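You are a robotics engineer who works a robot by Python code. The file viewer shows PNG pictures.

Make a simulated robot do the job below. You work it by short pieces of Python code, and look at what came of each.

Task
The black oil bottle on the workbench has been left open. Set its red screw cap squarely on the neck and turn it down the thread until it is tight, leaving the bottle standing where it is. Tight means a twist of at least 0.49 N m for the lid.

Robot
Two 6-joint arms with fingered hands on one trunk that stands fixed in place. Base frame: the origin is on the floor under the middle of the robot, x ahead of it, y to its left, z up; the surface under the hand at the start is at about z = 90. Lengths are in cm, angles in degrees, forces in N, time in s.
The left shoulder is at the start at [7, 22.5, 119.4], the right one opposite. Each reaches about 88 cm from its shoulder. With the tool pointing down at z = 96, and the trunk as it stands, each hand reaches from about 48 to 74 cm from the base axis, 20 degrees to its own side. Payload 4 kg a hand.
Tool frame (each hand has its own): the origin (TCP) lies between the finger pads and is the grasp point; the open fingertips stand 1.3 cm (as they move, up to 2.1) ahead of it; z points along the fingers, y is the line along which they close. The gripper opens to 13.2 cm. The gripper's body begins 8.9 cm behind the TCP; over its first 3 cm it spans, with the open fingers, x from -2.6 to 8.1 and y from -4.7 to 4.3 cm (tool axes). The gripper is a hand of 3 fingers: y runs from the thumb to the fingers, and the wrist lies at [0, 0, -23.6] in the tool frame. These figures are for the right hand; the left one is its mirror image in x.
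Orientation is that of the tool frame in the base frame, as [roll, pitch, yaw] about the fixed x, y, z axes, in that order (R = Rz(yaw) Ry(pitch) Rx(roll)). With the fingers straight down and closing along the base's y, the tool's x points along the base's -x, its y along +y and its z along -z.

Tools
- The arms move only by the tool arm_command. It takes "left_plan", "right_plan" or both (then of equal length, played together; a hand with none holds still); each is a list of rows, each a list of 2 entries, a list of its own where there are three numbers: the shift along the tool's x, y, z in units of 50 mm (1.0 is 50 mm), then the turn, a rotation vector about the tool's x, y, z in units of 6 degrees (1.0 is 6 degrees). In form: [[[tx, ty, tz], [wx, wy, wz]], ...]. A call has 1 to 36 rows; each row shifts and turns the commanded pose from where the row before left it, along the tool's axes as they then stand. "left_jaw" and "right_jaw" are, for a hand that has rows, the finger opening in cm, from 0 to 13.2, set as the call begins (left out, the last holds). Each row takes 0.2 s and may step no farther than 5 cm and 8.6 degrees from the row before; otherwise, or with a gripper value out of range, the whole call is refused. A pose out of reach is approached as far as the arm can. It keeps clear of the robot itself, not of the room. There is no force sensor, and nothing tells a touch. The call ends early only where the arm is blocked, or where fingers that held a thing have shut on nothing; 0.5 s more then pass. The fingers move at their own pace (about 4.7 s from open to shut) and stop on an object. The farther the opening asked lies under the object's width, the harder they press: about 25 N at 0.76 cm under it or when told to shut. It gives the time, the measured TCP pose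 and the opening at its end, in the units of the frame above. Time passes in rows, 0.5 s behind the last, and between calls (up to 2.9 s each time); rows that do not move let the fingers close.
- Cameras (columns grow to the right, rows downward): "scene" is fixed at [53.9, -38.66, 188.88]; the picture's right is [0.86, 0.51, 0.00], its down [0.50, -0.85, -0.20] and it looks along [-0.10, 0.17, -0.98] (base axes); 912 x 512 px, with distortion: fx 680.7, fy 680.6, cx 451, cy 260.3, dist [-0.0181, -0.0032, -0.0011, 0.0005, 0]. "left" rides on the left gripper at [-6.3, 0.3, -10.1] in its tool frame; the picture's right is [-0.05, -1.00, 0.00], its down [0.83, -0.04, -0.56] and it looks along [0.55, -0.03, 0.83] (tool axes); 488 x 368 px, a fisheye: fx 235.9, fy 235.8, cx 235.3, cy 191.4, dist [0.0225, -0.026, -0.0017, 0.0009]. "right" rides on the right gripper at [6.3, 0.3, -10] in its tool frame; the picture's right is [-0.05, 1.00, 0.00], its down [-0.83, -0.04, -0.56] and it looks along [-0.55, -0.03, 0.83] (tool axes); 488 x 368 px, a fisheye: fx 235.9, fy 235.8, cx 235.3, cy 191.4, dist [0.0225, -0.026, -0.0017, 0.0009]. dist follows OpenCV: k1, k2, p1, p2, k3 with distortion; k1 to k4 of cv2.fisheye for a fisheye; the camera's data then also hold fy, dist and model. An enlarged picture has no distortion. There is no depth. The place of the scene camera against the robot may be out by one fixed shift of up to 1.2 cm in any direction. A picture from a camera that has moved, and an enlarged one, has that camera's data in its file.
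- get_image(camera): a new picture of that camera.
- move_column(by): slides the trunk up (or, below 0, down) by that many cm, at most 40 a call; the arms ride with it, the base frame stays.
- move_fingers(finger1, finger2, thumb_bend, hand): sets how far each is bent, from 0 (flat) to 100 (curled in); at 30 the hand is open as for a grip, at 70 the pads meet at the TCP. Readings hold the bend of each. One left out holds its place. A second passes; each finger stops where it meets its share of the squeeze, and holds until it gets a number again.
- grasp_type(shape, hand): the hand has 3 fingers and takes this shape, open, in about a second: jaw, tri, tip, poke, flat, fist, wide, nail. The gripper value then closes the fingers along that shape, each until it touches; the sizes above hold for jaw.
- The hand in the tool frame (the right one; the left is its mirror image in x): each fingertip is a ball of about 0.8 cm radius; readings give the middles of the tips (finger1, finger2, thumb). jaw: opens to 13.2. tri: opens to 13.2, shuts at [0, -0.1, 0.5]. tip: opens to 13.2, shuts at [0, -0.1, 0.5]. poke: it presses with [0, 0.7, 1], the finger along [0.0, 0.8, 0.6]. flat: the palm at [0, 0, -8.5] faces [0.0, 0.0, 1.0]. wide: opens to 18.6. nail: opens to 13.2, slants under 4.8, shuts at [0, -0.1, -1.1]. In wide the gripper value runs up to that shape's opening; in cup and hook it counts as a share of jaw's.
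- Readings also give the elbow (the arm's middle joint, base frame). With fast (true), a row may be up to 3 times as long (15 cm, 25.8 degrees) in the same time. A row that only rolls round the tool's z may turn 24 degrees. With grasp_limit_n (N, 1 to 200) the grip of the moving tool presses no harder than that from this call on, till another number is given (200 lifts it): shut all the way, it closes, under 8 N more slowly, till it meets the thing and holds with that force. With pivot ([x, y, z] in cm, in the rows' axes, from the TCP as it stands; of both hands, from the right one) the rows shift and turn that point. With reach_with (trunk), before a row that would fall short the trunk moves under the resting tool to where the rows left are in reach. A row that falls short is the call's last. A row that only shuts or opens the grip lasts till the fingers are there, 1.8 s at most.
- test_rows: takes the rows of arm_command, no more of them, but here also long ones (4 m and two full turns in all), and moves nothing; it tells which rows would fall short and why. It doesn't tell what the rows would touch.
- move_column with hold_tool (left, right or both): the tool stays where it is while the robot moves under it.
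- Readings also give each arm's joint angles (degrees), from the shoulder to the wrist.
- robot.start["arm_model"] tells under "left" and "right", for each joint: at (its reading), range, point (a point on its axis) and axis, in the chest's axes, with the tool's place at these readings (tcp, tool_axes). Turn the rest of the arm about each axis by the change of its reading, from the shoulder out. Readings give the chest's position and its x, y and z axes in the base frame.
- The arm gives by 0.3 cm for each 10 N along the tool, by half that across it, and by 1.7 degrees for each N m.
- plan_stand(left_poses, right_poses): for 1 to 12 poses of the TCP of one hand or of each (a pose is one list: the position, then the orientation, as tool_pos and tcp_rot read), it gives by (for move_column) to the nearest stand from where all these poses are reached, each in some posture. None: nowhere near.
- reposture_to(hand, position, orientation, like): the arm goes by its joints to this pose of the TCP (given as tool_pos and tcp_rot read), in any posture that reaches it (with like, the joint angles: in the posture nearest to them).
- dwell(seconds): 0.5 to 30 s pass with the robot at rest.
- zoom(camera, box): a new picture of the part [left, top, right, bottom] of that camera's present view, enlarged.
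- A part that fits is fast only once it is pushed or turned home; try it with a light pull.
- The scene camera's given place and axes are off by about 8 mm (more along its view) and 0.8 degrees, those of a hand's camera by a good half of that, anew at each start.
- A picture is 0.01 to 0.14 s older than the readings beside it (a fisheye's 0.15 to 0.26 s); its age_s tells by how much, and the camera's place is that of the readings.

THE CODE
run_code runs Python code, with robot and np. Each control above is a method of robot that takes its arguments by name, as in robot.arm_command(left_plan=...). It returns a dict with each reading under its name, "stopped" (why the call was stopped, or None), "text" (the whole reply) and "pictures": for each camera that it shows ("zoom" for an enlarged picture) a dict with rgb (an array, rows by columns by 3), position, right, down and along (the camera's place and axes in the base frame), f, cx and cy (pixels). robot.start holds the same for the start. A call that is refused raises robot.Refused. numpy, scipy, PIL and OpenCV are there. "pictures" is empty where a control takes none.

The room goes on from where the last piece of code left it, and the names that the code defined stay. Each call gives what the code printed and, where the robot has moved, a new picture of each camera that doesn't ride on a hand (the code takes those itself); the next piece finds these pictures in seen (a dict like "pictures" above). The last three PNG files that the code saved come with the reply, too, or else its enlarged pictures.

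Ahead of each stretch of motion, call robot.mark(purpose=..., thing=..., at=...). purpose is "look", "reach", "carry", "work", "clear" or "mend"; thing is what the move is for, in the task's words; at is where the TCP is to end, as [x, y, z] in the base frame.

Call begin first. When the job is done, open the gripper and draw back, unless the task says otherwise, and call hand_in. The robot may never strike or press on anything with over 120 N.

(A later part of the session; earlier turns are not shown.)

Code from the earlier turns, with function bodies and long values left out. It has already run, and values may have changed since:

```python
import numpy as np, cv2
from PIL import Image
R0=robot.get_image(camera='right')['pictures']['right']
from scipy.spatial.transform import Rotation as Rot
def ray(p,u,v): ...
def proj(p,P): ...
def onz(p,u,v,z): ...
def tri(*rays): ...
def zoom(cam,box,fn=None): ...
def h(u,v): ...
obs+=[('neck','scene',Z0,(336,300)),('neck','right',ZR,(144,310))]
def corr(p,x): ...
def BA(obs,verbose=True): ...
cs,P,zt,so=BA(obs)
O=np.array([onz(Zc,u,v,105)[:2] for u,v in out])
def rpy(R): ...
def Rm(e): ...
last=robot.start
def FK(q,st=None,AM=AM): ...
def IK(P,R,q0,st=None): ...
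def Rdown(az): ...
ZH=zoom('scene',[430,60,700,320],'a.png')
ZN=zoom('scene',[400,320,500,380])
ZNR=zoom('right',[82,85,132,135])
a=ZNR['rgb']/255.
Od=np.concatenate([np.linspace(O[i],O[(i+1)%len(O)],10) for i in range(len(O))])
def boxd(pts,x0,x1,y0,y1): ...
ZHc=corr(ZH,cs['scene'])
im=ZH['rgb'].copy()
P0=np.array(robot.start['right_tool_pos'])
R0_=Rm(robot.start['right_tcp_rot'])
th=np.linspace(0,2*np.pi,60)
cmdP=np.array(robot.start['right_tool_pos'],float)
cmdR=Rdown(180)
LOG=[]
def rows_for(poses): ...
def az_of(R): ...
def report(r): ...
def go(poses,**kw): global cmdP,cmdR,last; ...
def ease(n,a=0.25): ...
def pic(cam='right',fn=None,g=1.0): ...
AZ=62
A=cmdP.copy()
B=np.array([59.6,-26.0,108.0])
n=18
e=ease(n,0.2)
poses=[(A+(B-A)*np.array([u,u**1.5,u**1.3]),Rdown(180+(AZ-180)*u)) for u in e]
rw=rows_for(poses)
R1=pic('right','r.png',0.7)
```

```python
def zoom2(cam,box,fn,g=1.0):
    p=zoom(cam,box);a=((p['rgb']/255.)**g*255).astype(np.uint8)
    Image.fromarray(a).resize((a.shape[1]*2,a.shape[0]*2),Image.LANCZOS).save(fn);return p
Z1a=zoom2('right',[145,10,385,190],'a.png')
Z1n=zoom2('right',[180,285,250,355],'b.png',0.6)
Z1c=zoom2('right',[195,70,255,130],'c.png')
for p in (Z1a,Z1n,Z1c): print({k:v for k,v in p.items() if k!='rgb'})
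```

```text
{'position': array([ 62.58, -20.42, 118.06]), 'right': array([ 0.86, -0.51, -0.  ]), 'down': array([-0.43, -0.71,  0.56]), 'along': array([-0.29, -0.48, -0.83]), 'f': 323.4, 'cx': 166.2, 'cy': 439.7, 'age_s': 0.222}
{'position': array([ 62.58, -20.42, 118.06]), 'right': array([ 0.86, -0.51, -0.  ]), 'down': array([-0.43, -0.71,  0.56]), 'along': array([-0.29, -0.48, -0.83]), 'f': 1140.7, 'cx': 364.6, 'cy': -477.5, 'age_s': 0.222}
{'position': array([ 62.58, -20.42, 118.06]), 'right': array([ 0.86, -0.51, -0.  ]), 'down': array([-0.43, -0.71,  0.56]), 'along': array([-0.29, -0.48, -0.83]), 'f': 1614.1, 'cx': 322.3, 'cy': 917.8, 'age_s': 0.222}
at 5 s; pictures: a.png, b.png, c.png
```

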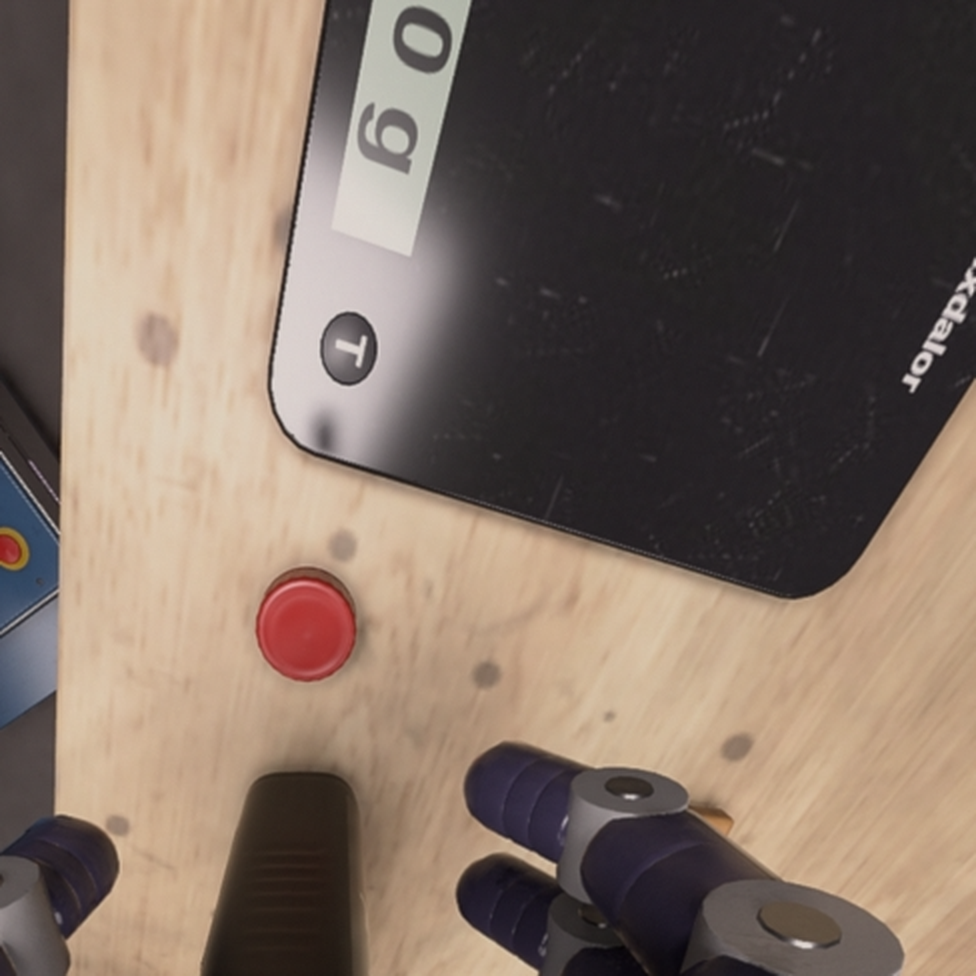

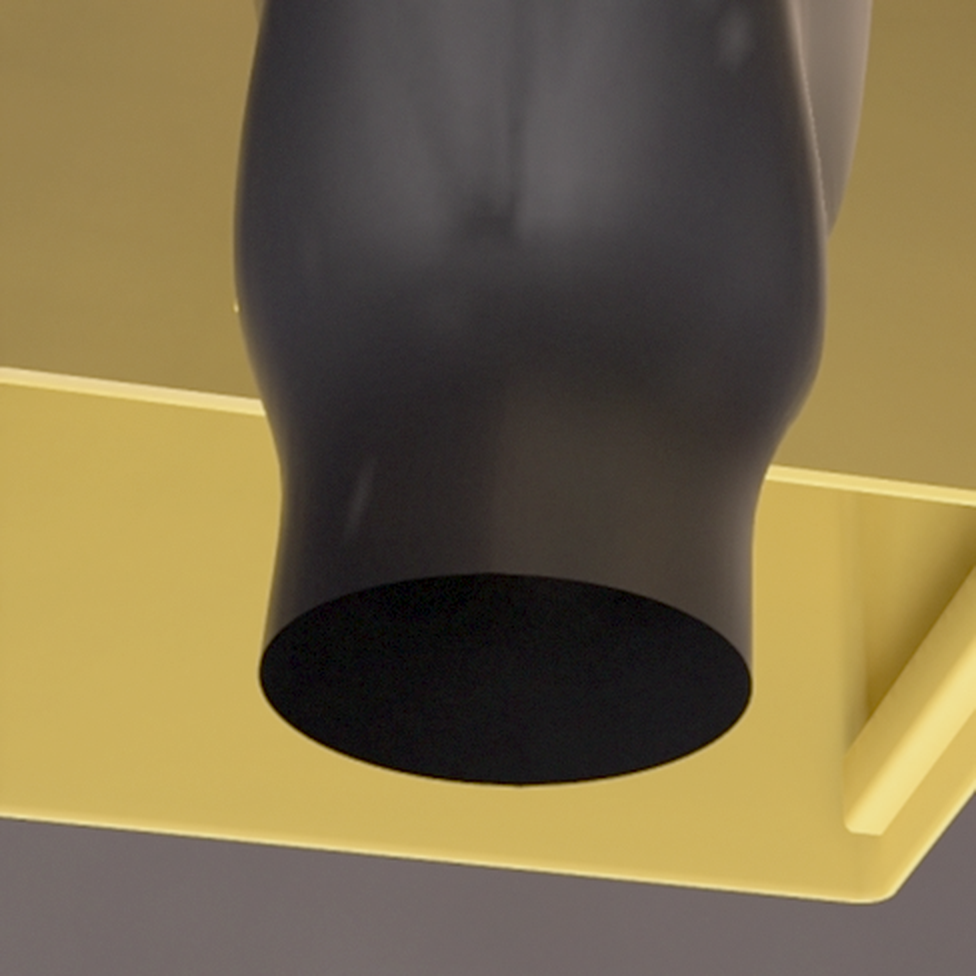

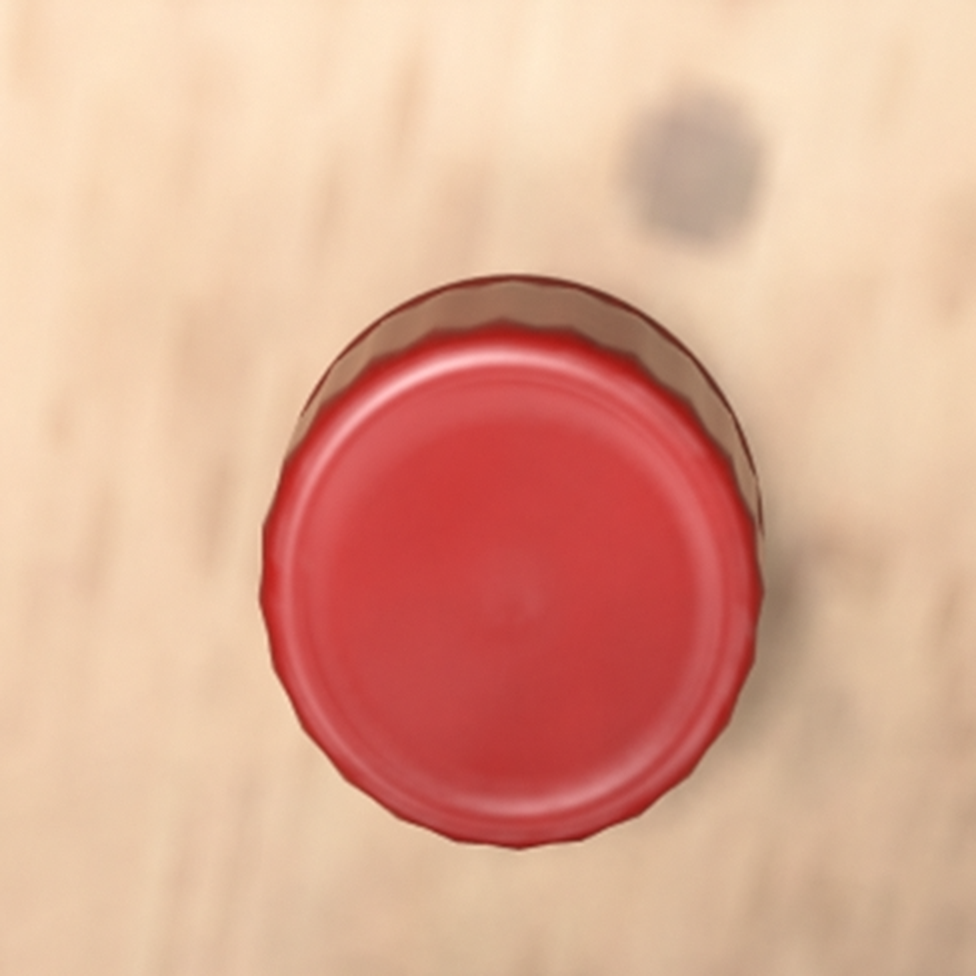

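```python
for n,uv in {'k5':(158,338),'k3':(343,545),'k4':(486,674),'k6':(609,716),'k7':(737,747),'k1':(118,825),'d1':(332,230),'d4':(411,256)}.items():
    obs.append((n,'right',Z1a,h(*uv)))
obs.append(('cap','right',Z1c,h(511,597)))
def circ(pts):
    pts=np.array(pts)[:,:2];A_=np.c_[2*pts,np.ones(len(pts))];s_=np.linalg.lstsq(A_,(pts**2).sum(1),rcond=None)[0]
    c=s_[:2];r_=np.sqrt(s_[2]+c@c);return c,r_,np.std(np.linalg.norm(pts-c,axis=1))
rims=[('scene',ZN,[(303,258),(430,129),(557,257),(430,384),(340,166),(520,166),(340,347),(520,347)]),
('right',ZNR,[h(*u) for u in [(268,460),(300,370),(430,322),(560,362),(680,480),(727,630),(690,735),(570,776),(430,738),(310,610)]]),
('right',Z1n,[h(*u) for u in [(259,673),(330,604),(490,573),(660,601),(753,686),(680,757),(520,786),(350,757)]])]
obs=[o for o in obs if o[0]!='neck']
for c,p,pts in rims:
    pc=corr(p,cs[c]);cc,rr,sd=circ([onz(pc,*u,111.1) for u in pts]);print(c,cc,rr,sd)
    obs.append(('neck',c,p,tuple(proj(pc,[*cc,111.1])[0])))
cs,P,zt,so=BA(obs)
for c,p,pts in rims:
    pc=corr(p,cs[c]);print(c,circ([onz(pc,*u,P['neck'][2]) for u in pts]))
```

```text
scene [ 52.77 -36.13] 1.7004358960541799 0.0031974768138175263
right [ 52.89 -36.27] 1.713999623856292 0.016651425067577295
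right [ 51.85 -35.62] 1.7156602289480472 0.012923380445922585
cost 20.827851323846744 zt 90.2359363119653 0.2830072692923118
{'scene': array([ 0.54,  1.22, -0.69, -0.55,  0.45,  0.62]), 'right': array([ 0.8 , -0.06,  0.01,  0.  ,  0.07, -0.  ]), 'left': array([-0.34,  0.18,  0.21, -0.22, -0.09, -0.06])}
cap [ 59.44 -25.28  92.43] [0.04 0.05 0.29]
d1 [ 65.91 -16.27  92.1 ] [0.06 0.06 0.29]
d2 [ 70.18 -12.08  92.07] [0.09 0.09 0.3 ]
d3 [ 71.85 -13.81  92.13] [0.09 0.09 0.3 ]
d4 [ 67.61 -17.96  92.12] [0.06 0.06 0.29]
k1 [ 46.32 -28.61  90.24] [0.07 0.06 0.28]
k2 [ 47.26 -35.44  90.23] [0.07 0.08 0.28]
k3 [ 61.98 -23.69  90.23] [0.04 0.05 0.28]
k4 [ 64.73 -31.06  90.23] [0.05 0.06 0.28]
k5 [ 59.8  -15.25  90.24] [0.05 0.06 0.28]
k6 [ 68.69 -35.53  90.24] [0.07 0.08 0.28]
k7 [ 73.2  -39.89  90.24] [0.09 0.1  0.28]
k8 [70.49 -4.67 90.24] [0.1  0.1  0.28]
neck [ 52.72 -35.51 111.29] [0.07 0.05 0.24]
scene (array([ 52.72, -35.52]), np.float64(1.6923036022042626), np.float64(0.003114508282506651))
right (array([ 52.74, -35.54]), np.float64(1.7036531657549148), np.float64(0.016480531927053777))
right (array([ 52.73, -35.49]), np.float64(1.677461182519012), np.float64(0.012812461528565407))
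at 5 s; pictures: none, as the robot has not moved
```

```python
def toolpose(r): return np.array(r['right_tool_pos']),Rm(r['right_tcp_rot'])
Pt,Rt=toolpose(last)
Z1f=zoom('right',[110,120,350,240])
im=cv2.resize(((Z1f['rgb']/255.)**.7*255).astype(np.uint8),(976,976),interpolation=cv2.INTER_CUBIC)
def drawball(im,p,C,rad,col,sc=2):
    d=C-p['position'];d/=np.linalg.norm(d);a=np.cross(d,[1,0,0]);a/=np.linalg.norm(a);b=np.cross(d,a)
    pts=proj(p,C+rad*(np.outer(np.cos(th),a)+np.outer(np.sin(th),b)))
    cv2.polylines(im,[((pts+.5)*sc*16-8).astype(np.int32)],True,col,1,cv2.LINE_AA,4)
for q in last['right_fingertips']:
    drawball(im,Z1f,Pt+Rt@np.array(q),.8,(255,0,0));drawball(im,corr(Z1f,cs['right']),Pt+Rt@np.array(q),.8,(0,255,0))
Image.fromarray(im).save('a.png')
pc=corr(Z1c,cs['right'])
print(circ([onz(pc,*h(*u),92.2) for u in [(259,598),(763,592),(519,850),(346,779),(692,776),(510,325)]]))
print(circ([onz(pc,*h(*u),90.3) for u in [(303,412),(370,327),(510,274),(660,330),(745,440)]]))
```

```text
(array([ 59.37, -25.31]), np.float64(1.925120971934004), np.float64(0.0075608481714324926))
(array([ 59.37, -25.3 ]), np.float64(1.9739638571774636), np.float64(0.01160446832998664))
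at 5 s; pictures: a.png
```

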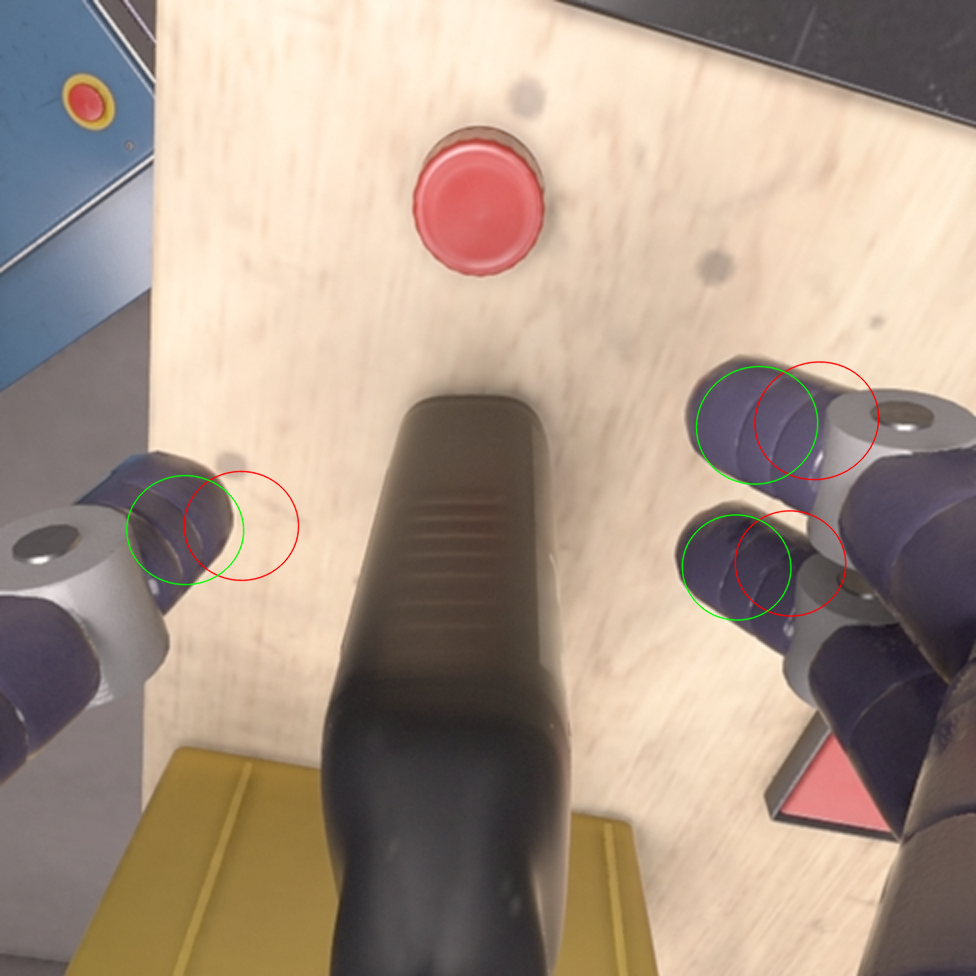

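```python
off=np.array([0.2,0.08,0.0])
A=cmdP.copy();B=np.array([59.36,-25.28,94.3])+off
poses=[(A+(B-A)*np.array([min(1,u*1.4),min(1,u*1.4),u]),Rdown(AZ)) for u in ease(9,0.3)]
robot.mark(purpose='reach',thing='red screw cap',at=[59.4,-25.3,92.0])
r=go(poses)
R2=pic('right','r.png',0.7)
Z2a=zoom2('right',[100,40,380,260],'a.png',0.8)
Z2c=zoom2('right',[170,115,270,215],'c.png',0.8)
```

```text
t 7.0 stop None pos [ 59.27 -25.26  94.26] dP [-0.29 -0.06 -0.04] az 62.2 dRot(tool) [ 0.1 -0.2 -0.2] open 6.42
   q [133.3, 4.2, 0.0, 88.1, -4.1, -44.2, 27.7] tips [[1.14, 4.03, 0.54], [-1.22, 3.96, 0.5], [-0.06, -4.17, 0.43]] bend [51.0, 51.0, 50.0] chest [2.28, 0.06, 119.39]
at 7 s; pictures: scene, r.png, a.png, c.png
```

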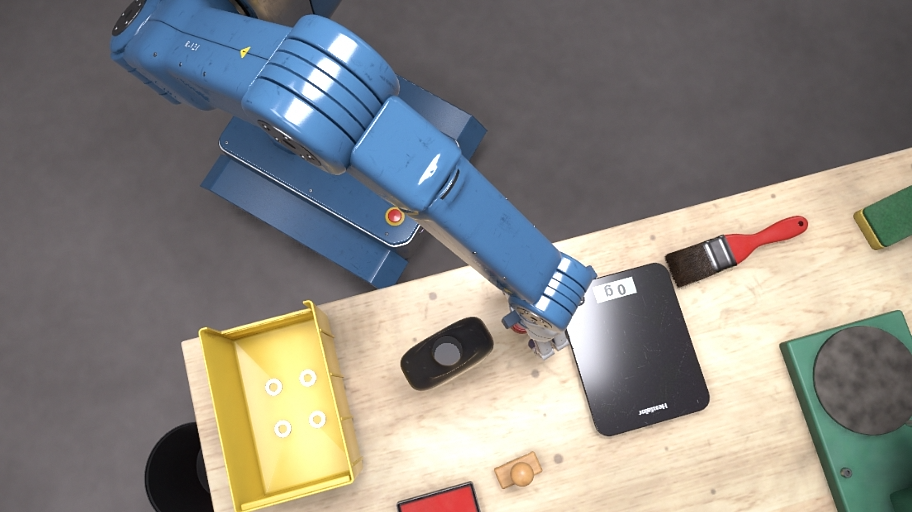

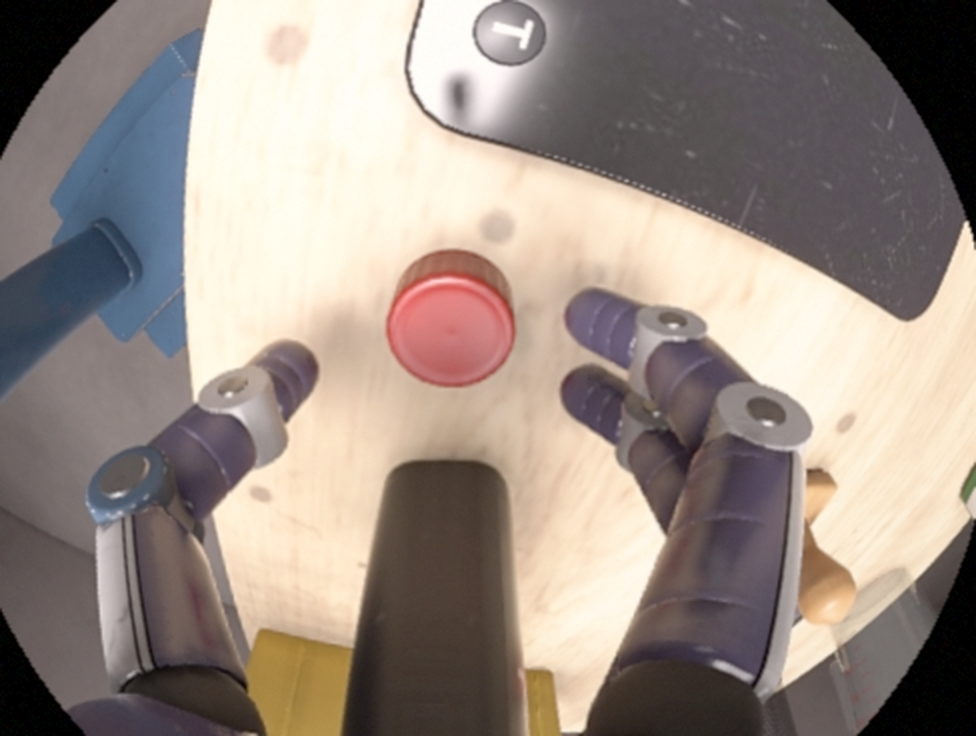

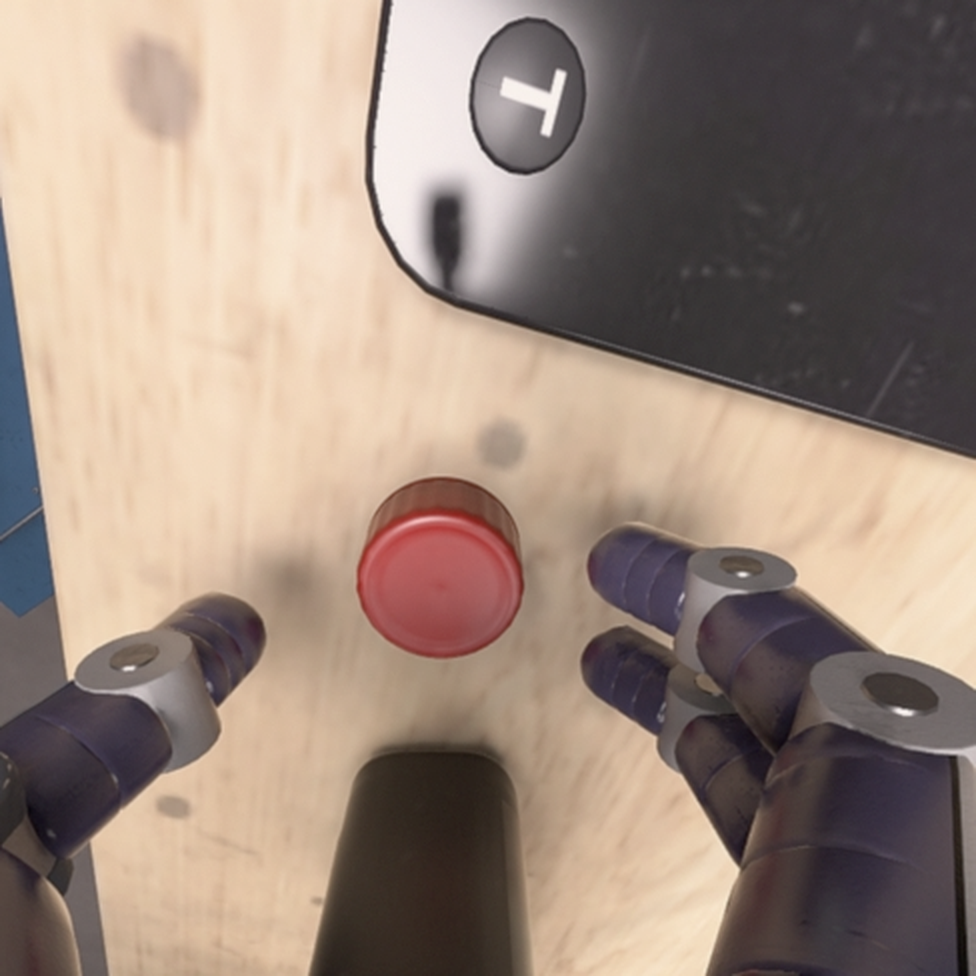

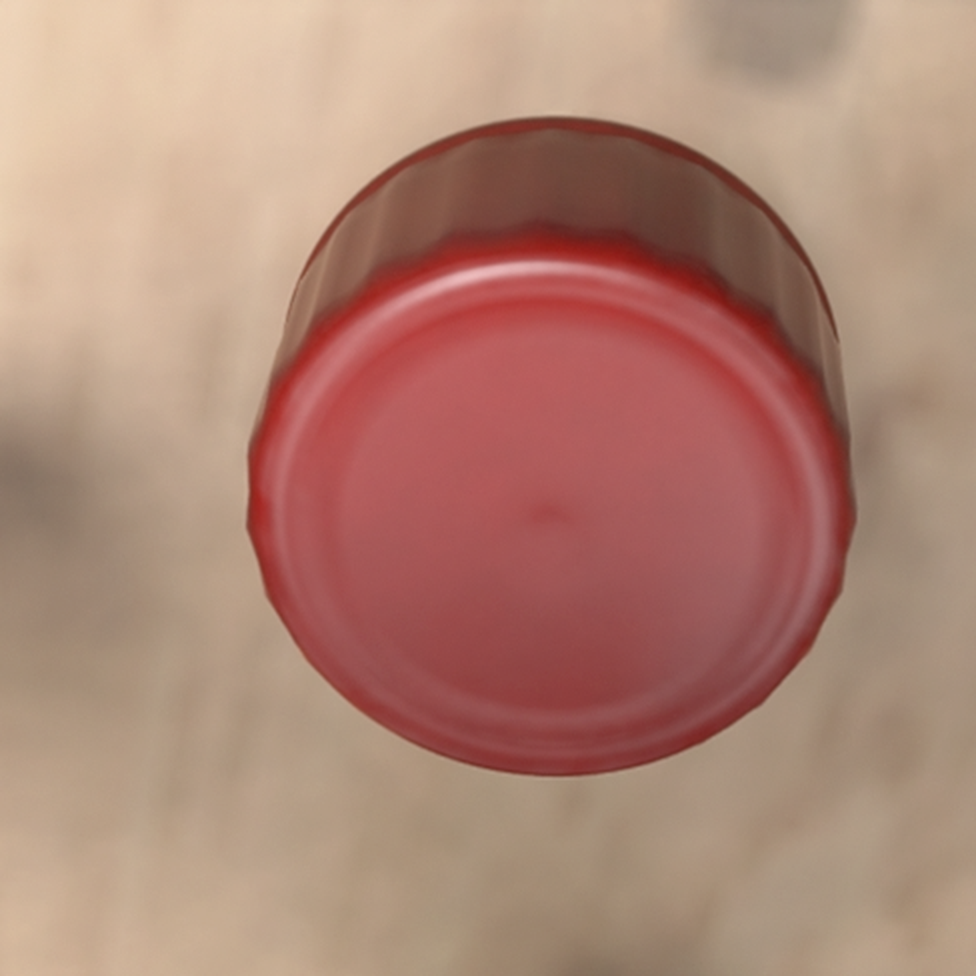

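```python
obs+=[('k5','right',Z2a,h(160,87)),('k3','right',Z2a,h(501,444)),('k1','right',Z2a,h(173,806)),('k7','right',R2,h(846,423)),('cap','right',Z2c,h(550,527))]
cs,P,zt,so=BA(obs)
pc=corr(Z2c,cs['right'])
for z_ in (92.0,92.2,92.4):print(z_,circ([onz(pc,*h(*u),z_) for u in [(247,520),(856,520),(556,776),(340,697),(765,703)]]))
cb=circ([onz(pc,*h(*u),zt+.03) for u in [(300,277),(400,162),(555,116),(720,167),(820,285)]]);print(cb)
Pt,Rt=toolpose(last);print(Rt.T@(np.array([*cb[0],zt])-Pt))
```

```text
cost 30.953495527871173 zt 89.88184944228261 0.24805013900158754
{'scene': array([ 0.78,  1.25, -1.15, -0.55,  0.25,  0.6 ]), 'right': array([ 0.93, -0.07,  0.02,  0.09, -0.07, -0.13]), 'left': array([-0.57,  0.19,  0.2 , -0.24, -0.13, -0.15])}
cap [ 59.42 -25.29  92.12] [0.03 0.04 0.25]
d1 [ 65.97 -16.22  91.79] [0.05 0.05 0.26]
d2 [ 70.25 -12.02  91.74] [0.08 0.08 0.27]
d3 [ 71.92 -13.76  91.8 ] [0.08 0.08 0.27]
d4 [ 67.7  -17.92  91.8 ] [0.05 0.06 0.27]
k1 [ 46.21 -28.67  89.88] [0.05 0.05 0.25]
k2 [ 47.18 -35.57  89.88] [0.07 0.07 0.25]
k3 [ 61.98 -23.7   89.88] [0.03 0.04 0.25]
k4 [ 64.8  -31.14  89.88] [0.04 0.05 0.25]
k5 [ 59.78 -15.21  89.88] [0.05 0.04 0.25]
k6 [ 68.79 -35.65  89.88] [0.06 0.06 0.25]
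k7 [ 73.31 -40.02  89.88] [0.07 0.08 0.25]
k8 [70.55 -4.57 89.88] [0.09 0.08 0.25]
neck [ 52.76 -35.6  111.21] [0.05 0.05 0.24]
92.0 (array([ 59.38, -25.32]), np.float64(1.9233561498479812), np.float64(0.002562435014502372))
92.2 (array([ 59.44, -25.23]), np.float64(1.8919844940845556), np.float64(0.00252063941195811))
92.4 (array([ 59.51, -25.15]), np.float64(1.8606128383187768), np.float64(0.0024788438094107473))
(array([ 59.35, -25.35]), np.float64(1.9830474464545105), np.float64(0.004434538194258925))
[-0.03  0.12  4.38]
at 7 s; pictures: none, as the robot has not moved
```

```python
A=cmdP.copy();B=A+np.array([0.04,-0.04,-2.55])
robot.mark(purpose='reach',thing='red screw cap',at=[59.35,-25.3,91.7])
r=go([(A+(B-A)*u,Rdown(AZ)) for u in ease(4,0.4)],right_jaw=5.2)
r=go([(cmdP.copy(),cmdR.copy())],right_jaw=0)
R3=pic('right','r.png',0.7)
Z3c=zoom2('right',[150,110,290,250],'c.png',0.8)
```

```text
t 8.3 stop None pos [ 59.3  -25.28  91.91] dP [-0.3  -0.04  0.16] az 62.2 dRot(tool) [ 0.1 -0.2 -0.2] open 5.1
   q [130.2, 4.3, 0.0, 87.7, -4.1, -41.6, 27.6] tips [[1.17, 3.25, 0.48], [-1.25, 3.38, 0.51], [0.0, -3.45, 0.4]] bend [55.0, 55.0, 54.0] chest [2.27, 0.06, 119.39]
t 10.0 stop None pos [ 59.3  -25.29  91.92] dP [-0.3  -0.05  0.17] az 62.2 dRot(tool) [ 0.1 -0.2 -0.2] open 3.22
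   q [130.3, 4.3, 0.0, 87.7, -4.1, -41.6, 27.6] tips [[1.21, 2.31, 0.5], [-1.22, 2.39, 0.53], [0.02, -2.41, 0.34]] bend [61.0, 61.0, 60.0] chest [2.28, 0.06, 119.39]
at 10 s; pictures: scene, r.png, c.png
```

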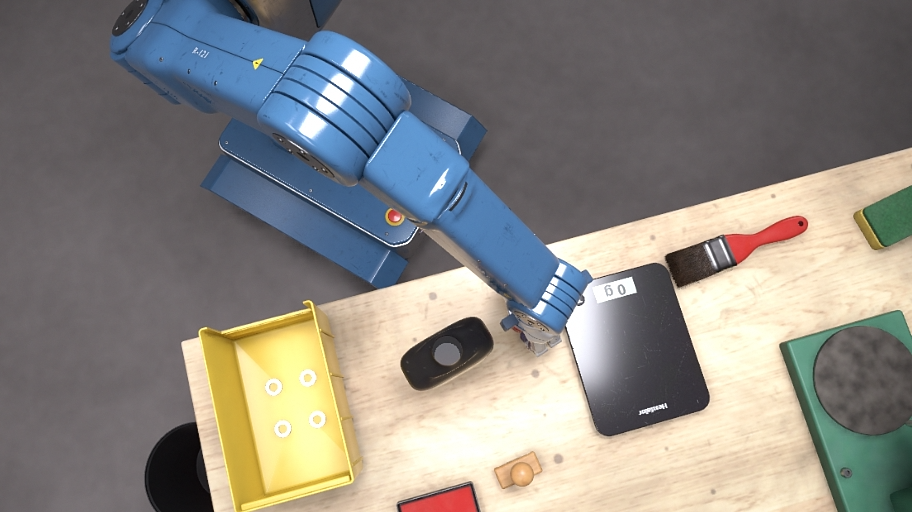

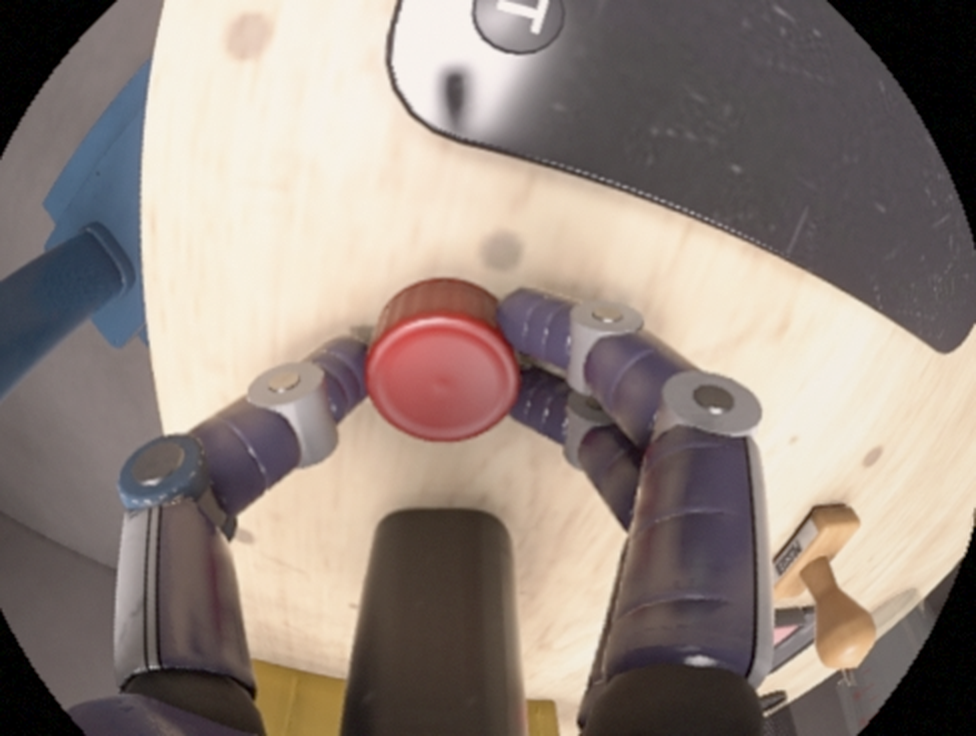

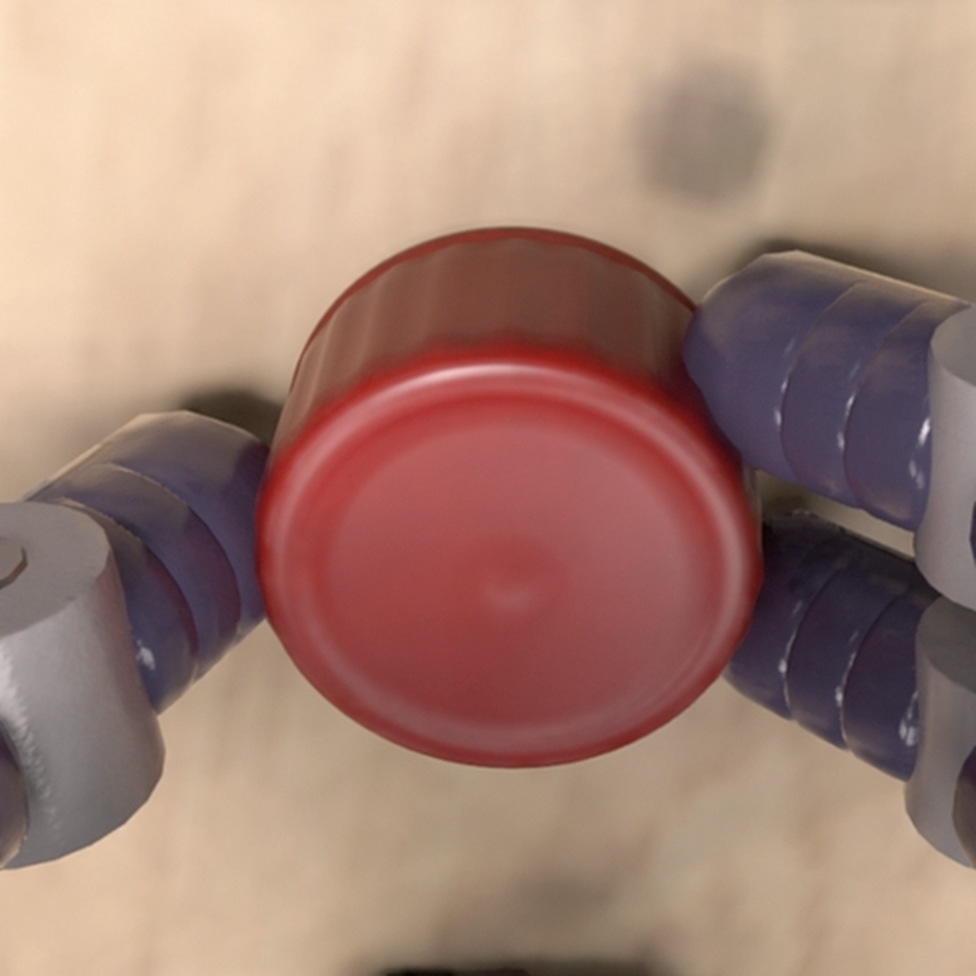

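```python
pc=corr(Z3c,cs['right']);Pt,Rt=toolpose(last)
cb=circ([onz(pc,*h(*u),zt+.03) for u in [(300,360),(370,272),(505,226),(620,250),(690,302)]]);print(cb,Rt.T@(np.array([*cb[0],zt])-Pt))
ct=circ([onz(pc,*h(*u),91.9) for u in [(255,545),(763,572),(515,768),(330,700),(690,704)]]);print(ct,Rt.T@(np.array([*ct[0],91.9])-Pt))
def ss(x): x=np.clip(x,0,1);return x*x*(3-2*x)
A=cmdP.copy();B=np.array([52.76+0.25,-35.6+0.05,115.7])
n=30;e=ease(n,0.2);AZ1=256
poses=[]
for i,u in enumerate(e):
    t=(i+1)/n
    lat=ss((t-0.3)/0.7);up=ss(t/0.45)
    poses.append((A+(B-A)*np.array([lat,lat,up]),Rdown(AZ+(AZ1-AZ)*u)))
for p,R in poses[:20]:
    loc=(Od+[0,.6]-p[:2])@R[:2,:2];print(p,round(az_of(R)),round(boxd(loc,-1.3,1.3,-5.5,0),1),round(boxd(loc,-2,2,-3.5,3.5),1))
rw=rows_for(poses);print(max(np.linalg.norm(r[1]) for r in rw)*6)
print(robot.test_rows(right_plan=rw)['text'])
```

```text
(array([ 59.34, -25.4 ]), np.float64(2.014067563361607), np.float64(0.007404823326384698)) [-0.07  0.09  2.04]
(array([ 59.32, -25.46]), np.float64(1.9736460350210923), np.float64(0.0155318915482483)) [-0.14  0.1   0.02]
[ 59.6  -25.24  92.12] 63 5.2 4.5
[ 59.6  -25.24  93.17] 65 5.1 4.4
[ 59.6  -25.24  94.77] 68 5.0 4.3
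[ 59.6  -25.24  96.81] 73 4.7 4.0
[ 59.6  -25.24  99.17] 79 4.3 3.7
[ 59.6  -25.24 101.74] 86 3.7 3.3
[ 59.6  -25.24 104.39] 94 2.9 3.0
[ 59.6  -25.24 107.01] 102 2.2 2.7
[ 59.6  -25.24 109.49] 110 1.6 2.5
[ 59.56 -25.31 111.71] 119 1.2 2.4
[ 59.43 -25.5  113.54] 127 0.7 2.3
[ 59.23 -25.81 114.88] 135 0.2 2.1
[ 58.97 -26.22 115.6 ] 143 0.0 1.9
[ 58.66 -26.72 115.7 ] 151 0.0 1.2
[ 58.29 -27.28 115.7 ] 159 0.0 0.4
[ 57.89 -27.91 115.7 ] 167 0.0 0.0
[ 57.46 -28.59 115.7 ] 175 0.0 0.0
[ 57.01 -29.3  115.7 ] -177 0.0 0.0
[ 56.54 -30.03 115.7 ] -169 0.0 0.0
[ 56.07 -30.76 115.7 ] -161 0.0 0.0
8.08333333333338
every row is in reach
right fingertips at the last pose, as now bent (base frame): [[50.3, -36.2, 115.2], [50.8, -33.8, 115.2], [55.1, -36.1, 115.3]]
at 10 s; pictures: scene
```

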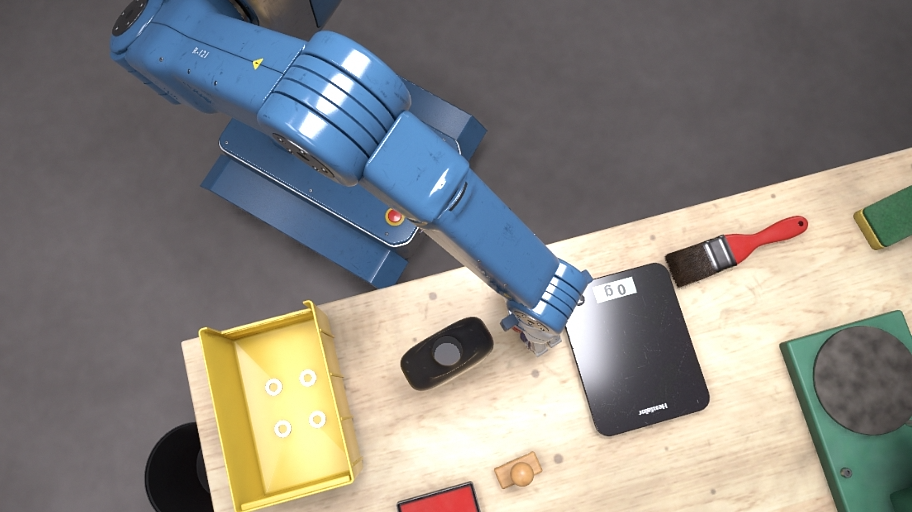

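```python
robot.mark(purpose='carry',thing='red screw cap',at=[52.76,-35.6,112.0])
r=go(poses)
R4=pic('right','r.png',0.7)
Z4c=zoom2('right',[150,110,290,250],'c.png',0.5)
Z4a=zoom2('right',[60,10,430,350],'a.png',1)
```

```text
t 16.2 stop None pos [ 52.84 -35.56 115.74] dP [-0.17 -0.01  0.04] az -104.1 dRot(tool) [ 0.1 -0.1  0.1] open 3.16
   q [162.2, 21.5, 0.0, 89.4, -21.4, -71.6, -166.2] tips [[1.21, 2.31, 0.5], [-1.2, 2.29, 0.53], [-0.04, -2.37, 0.26]] bend [61.0, 61.0, 60.0] chest [2.28, 0.06, 119.39]
at 16 s; pictures: scene, r.png, c.png, a.png
```

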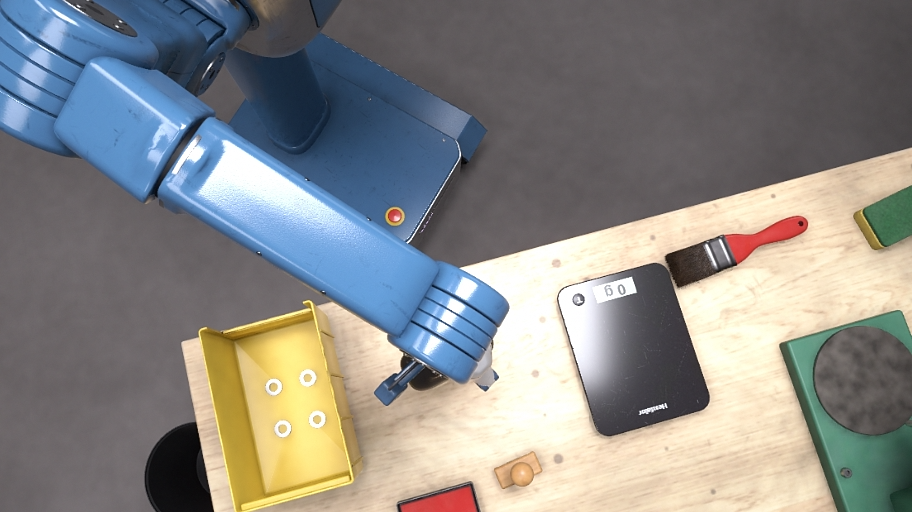

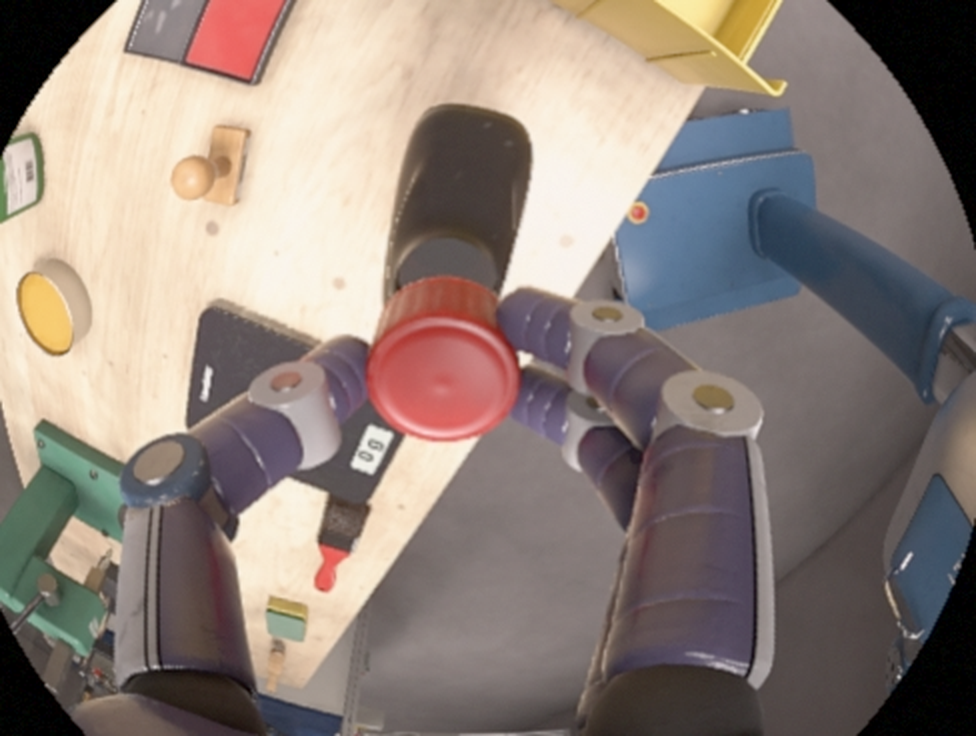

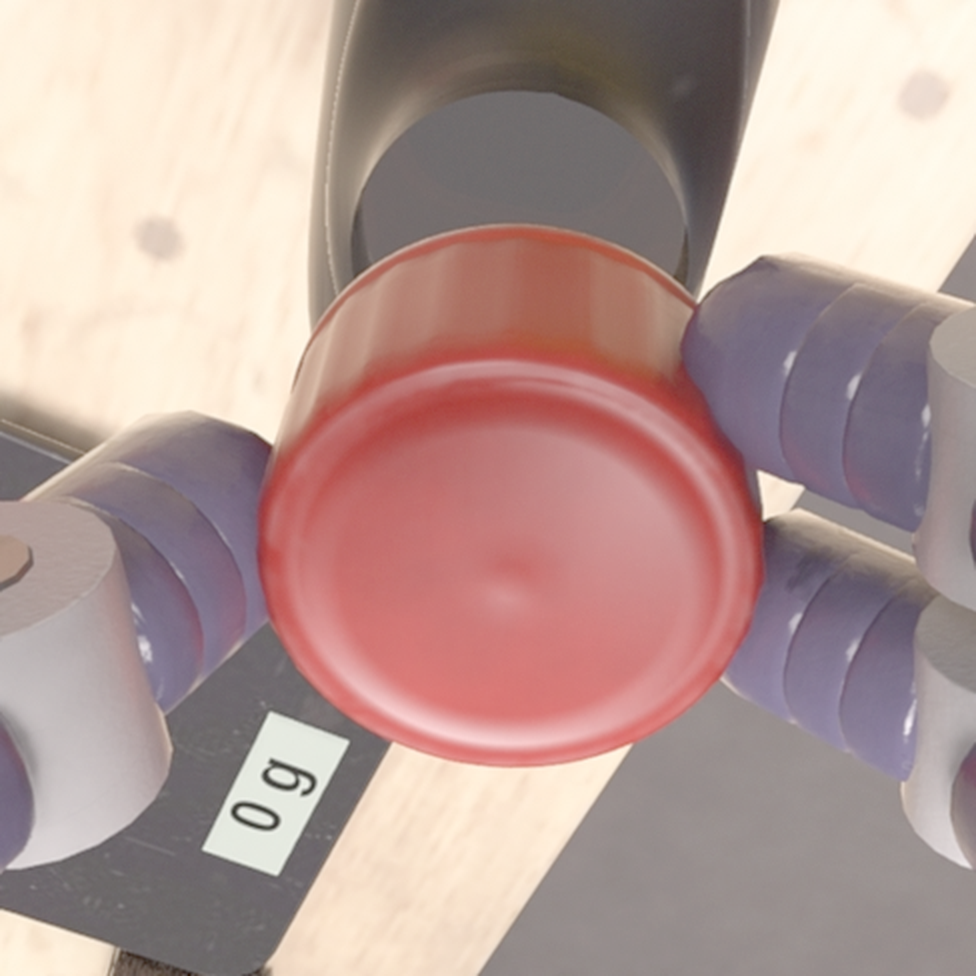

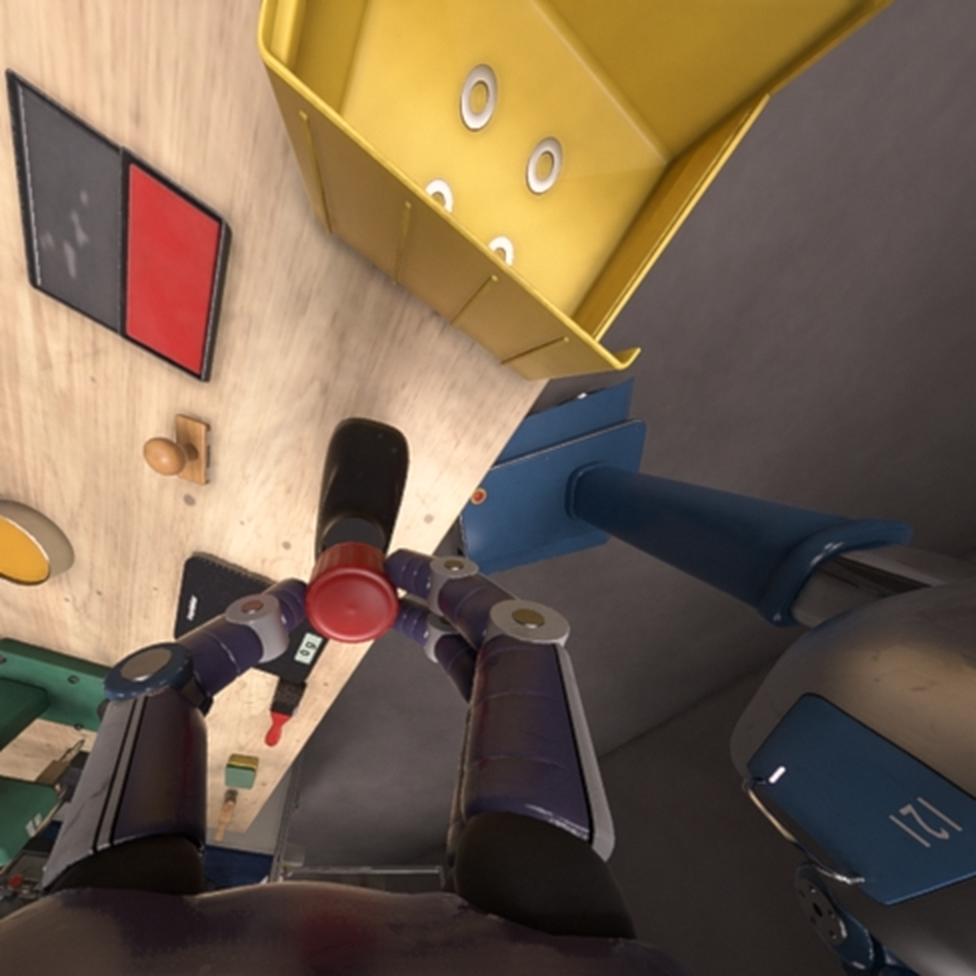

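```python
obs+=[('k4','right',Z4c,h(158,238)),('k1','right',Z4c,h(924,95)),('d4','right',Z4c,h(269,712)),('d1','right',Z4c,h(349,739)),('d2','right',Z4c,h(278,876)),('d3','right',Z4c,h(202,849)),('k7','right',Z4a,h(190,499))]
rims.append(('right',Z4c,[h(*u) for u in [(351,240),(375,165),(435,110),(520,90),(600,112),(660,167),(689,240)]]))
pc=corr(Z4c,cs['right']);cc,rr,sd=circ([onz(pc,*u,111.2) for u in rims[-1][2]]);print(cc,rr,sd)
obs.append(('neck','right',Z4c,tuple(proj(pc,[*cc,111.2])[0])))
cs,P,zt,so=BA(obs)
for c,p,pts in rims:
    pc=corr(p,cs[c]);print(c,circ([onz(pc,*u,P['neck'][2]) for u in pts]))
Pt,Rt=toolpose(last);zb=Pt[2]-(91.92-zt)
cb=circ([onz(pc,*h(*u),zb+.03) for u in [(301,358),(370,269),(505,223),(620,247),(692,300)]]);print('cap bottom',zb,cb,Rt.T@(np.array([*cb[0],zb])-Pt))
```

```text
[ 52.62 -35.72] 1.7000512749836771 0.0058103850908346995
cost 102.02140903497465 zt 89.95292822451705 0.24367032529924965
{'scene': array([ 0.64,  1.3 , -0.9 , -0.49,  0.33,  0.99]), 'right': array([ 1.  ,  0.09,  0.08,  0.3 , -0.51,  0.46]), 'left': array([-0.32,  0.09,  0.2 , -0.06, -0.33,  0.15])}
cap [ 59.37 -25.35  92.2 ] [0.03 0.03 0.25]
d1 [ 65.96 -16.34  91.85] [0.05 0.05 0.25]
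d2 [ 70.11 -12.17  91.97] [0.07 0.07 0.26]
d3 [ 71.78 -13.92  92.01] [0.07 0.07 0.26]
d4 [ 67.66 -18.06  91.93] [0.05 0.05 0.25]
k1 [ 46.15 -28.59  89.94] [0.04 0.04 0.24]
k2 [ 47.04 -35.5   89.95] [0.06 0.06 0.24]
k3 [ 61.94 -23.8   89.95] [0.03 0.03 0.24]
k4 [ 64.69 -31.2   89.96] [0.03 0.04 0.24]
k5 [ 59.84 -15.3   89.95] [0.04 0.04 0.24]
k6 [ 68.59 -35.77  89.95] [0.05 0.05 0.24]
k7 [ 73.04 -40.13  89.96] [0.05 0.06 0.24]
k8 [70.62 -4.82 89.96] [0.08 0.07 0.24]
neck [ 52.64 -35.6  111.2 ] [0.03 0.03 0.24]
scene (array([ 52.62, -35.59]), np.float64(1.6985754935438377), np.float64(0.00312814414179556))
right (array([ 52.64, -35.57]), np.float64(1.715212954767975), np.float64(0.01568674875188096))
right (array([ 52.6 , -35.61]), np.float64(1.6710403798978473), np.float64(0.01806108728757344))
right (array([ 52.66, -35.62]), np.float64(1.7021371013648676), np.float64(0.005623448265169456))
cap bottom 113.77292822451705 (array([ 52.77, -34.98]), np.float64(2.0153384167134343), np.float64(0.004397184755054098)) [-0.54  0.21  1.97]
at 16 s; pictures: none, as the robot has not moved
```

```python
for p_,r_ in [(R0,robot.start),(R1,LOG[0][2]),(R2,LOG[1][2]),(R3,LOG[3][2]),(R4,LOG[4][2]),(Z4c,LOG[4][2])]:
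    Pt,Rt=toolpose(r_);print(Rt.T@(p_['position']-Pt),p_['position']-Pt-Rt@[6.3,.3,-10],np.round(Rt.T@p_['along'],4).tolist(),np.round(Rt.T@p_['right'],4).tolist())
for n,c,p,uv in obs:
    o,d=ray(corr(p,cs[c]),*uv);v=P[n]-o;e_=v-d*(v@d)
    if np.linalg.norm(e_)/np.linalg.norm(v)>0.003: print(n,c,p['position'],e_)
```

```text
[  6.35   0.46 -10.16] [-0.05  0.16  0.16] [-0.5551, -0.0276, 0.8314] [-0.052, 0.9986, -0.0015]
[  6.48   0.19 -10.04] [-0.02  0.21  0.04] [-0.5529, -0.0302, 0.8327] [-0.0538, 0.9985, 0.0004]
[  6.41   0.13 -10.08] [-0.1   0.17  0.08] [-0.5533, -0.0292, 0.8325] [-0.0526, 0.9986, 0.0]
[ 6.42  0.26 -9.96] [ 0.02  0.12 -0.04] [-0.5533, -0.0297, 0.8324] [-0.0537, 0.9985, 0.0]
[  6.09   0.39 -10.04] [-0.03  0.23  0.04] [-0.5556, -0.0287, 0.831] [-0.0543, 0.9985, -0.0017]
[  6.09   0.39 -10.04] [-0.03  0.23  0.04] [-0.5556, -0.0287, 0.831] [-0.0543, 0.9985, -0.0017]
k7 right [ 48.47 -21.99 134.27] [ 0.03  0.15 -0.05]
d2 right [ 48.47 -21.99 134.27] [-0.12  0.14 -0.03]
cap right [ 48.47 -21.99 134.27] [-0.07  0.12 -0.03]
k5 right [ 62.58 -20.42 118.06] [-0.08 -0.1  -0.01]
k3 right [ 62.58 -20.42 118.06] [-0.07 -0.05  0.01]
d1 right [ 62.58 -20.42 118.06] [-0.1   0.03 -0.  ]
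d4 right [ 62.58 -20.42 118.06] [-0.09  0.02 -0.01]
k7 right [ 62.41 -19.63 104.32] [0.08 0.01 0.04]
k4 right [ 50.96 -41.38 125.77] [-0.07 -0.09 -0.05]
k1 right [ 50.96 -41.38 125.77] [0.01 0.16 0.05]
d4 right [ 50.96 -41.38 125.77] [ 0.2  -0.12  0.02]
d1 right [ 50.96 -41.38 125.77] [ 0.23 -0.09  0.04]
d2 right [ 50.96 -41.38 125.77] [ 0.24 -0.16  0.  ]
d3 right [ 50.96 -41.38 125.77] [ 0.2  -0.15  0.01]
k7 right [ 50.96 -41.38 125.77] [-0.11 -0.14 -0.08]
at 16 s; pictures: none, as the robot has not moved
```

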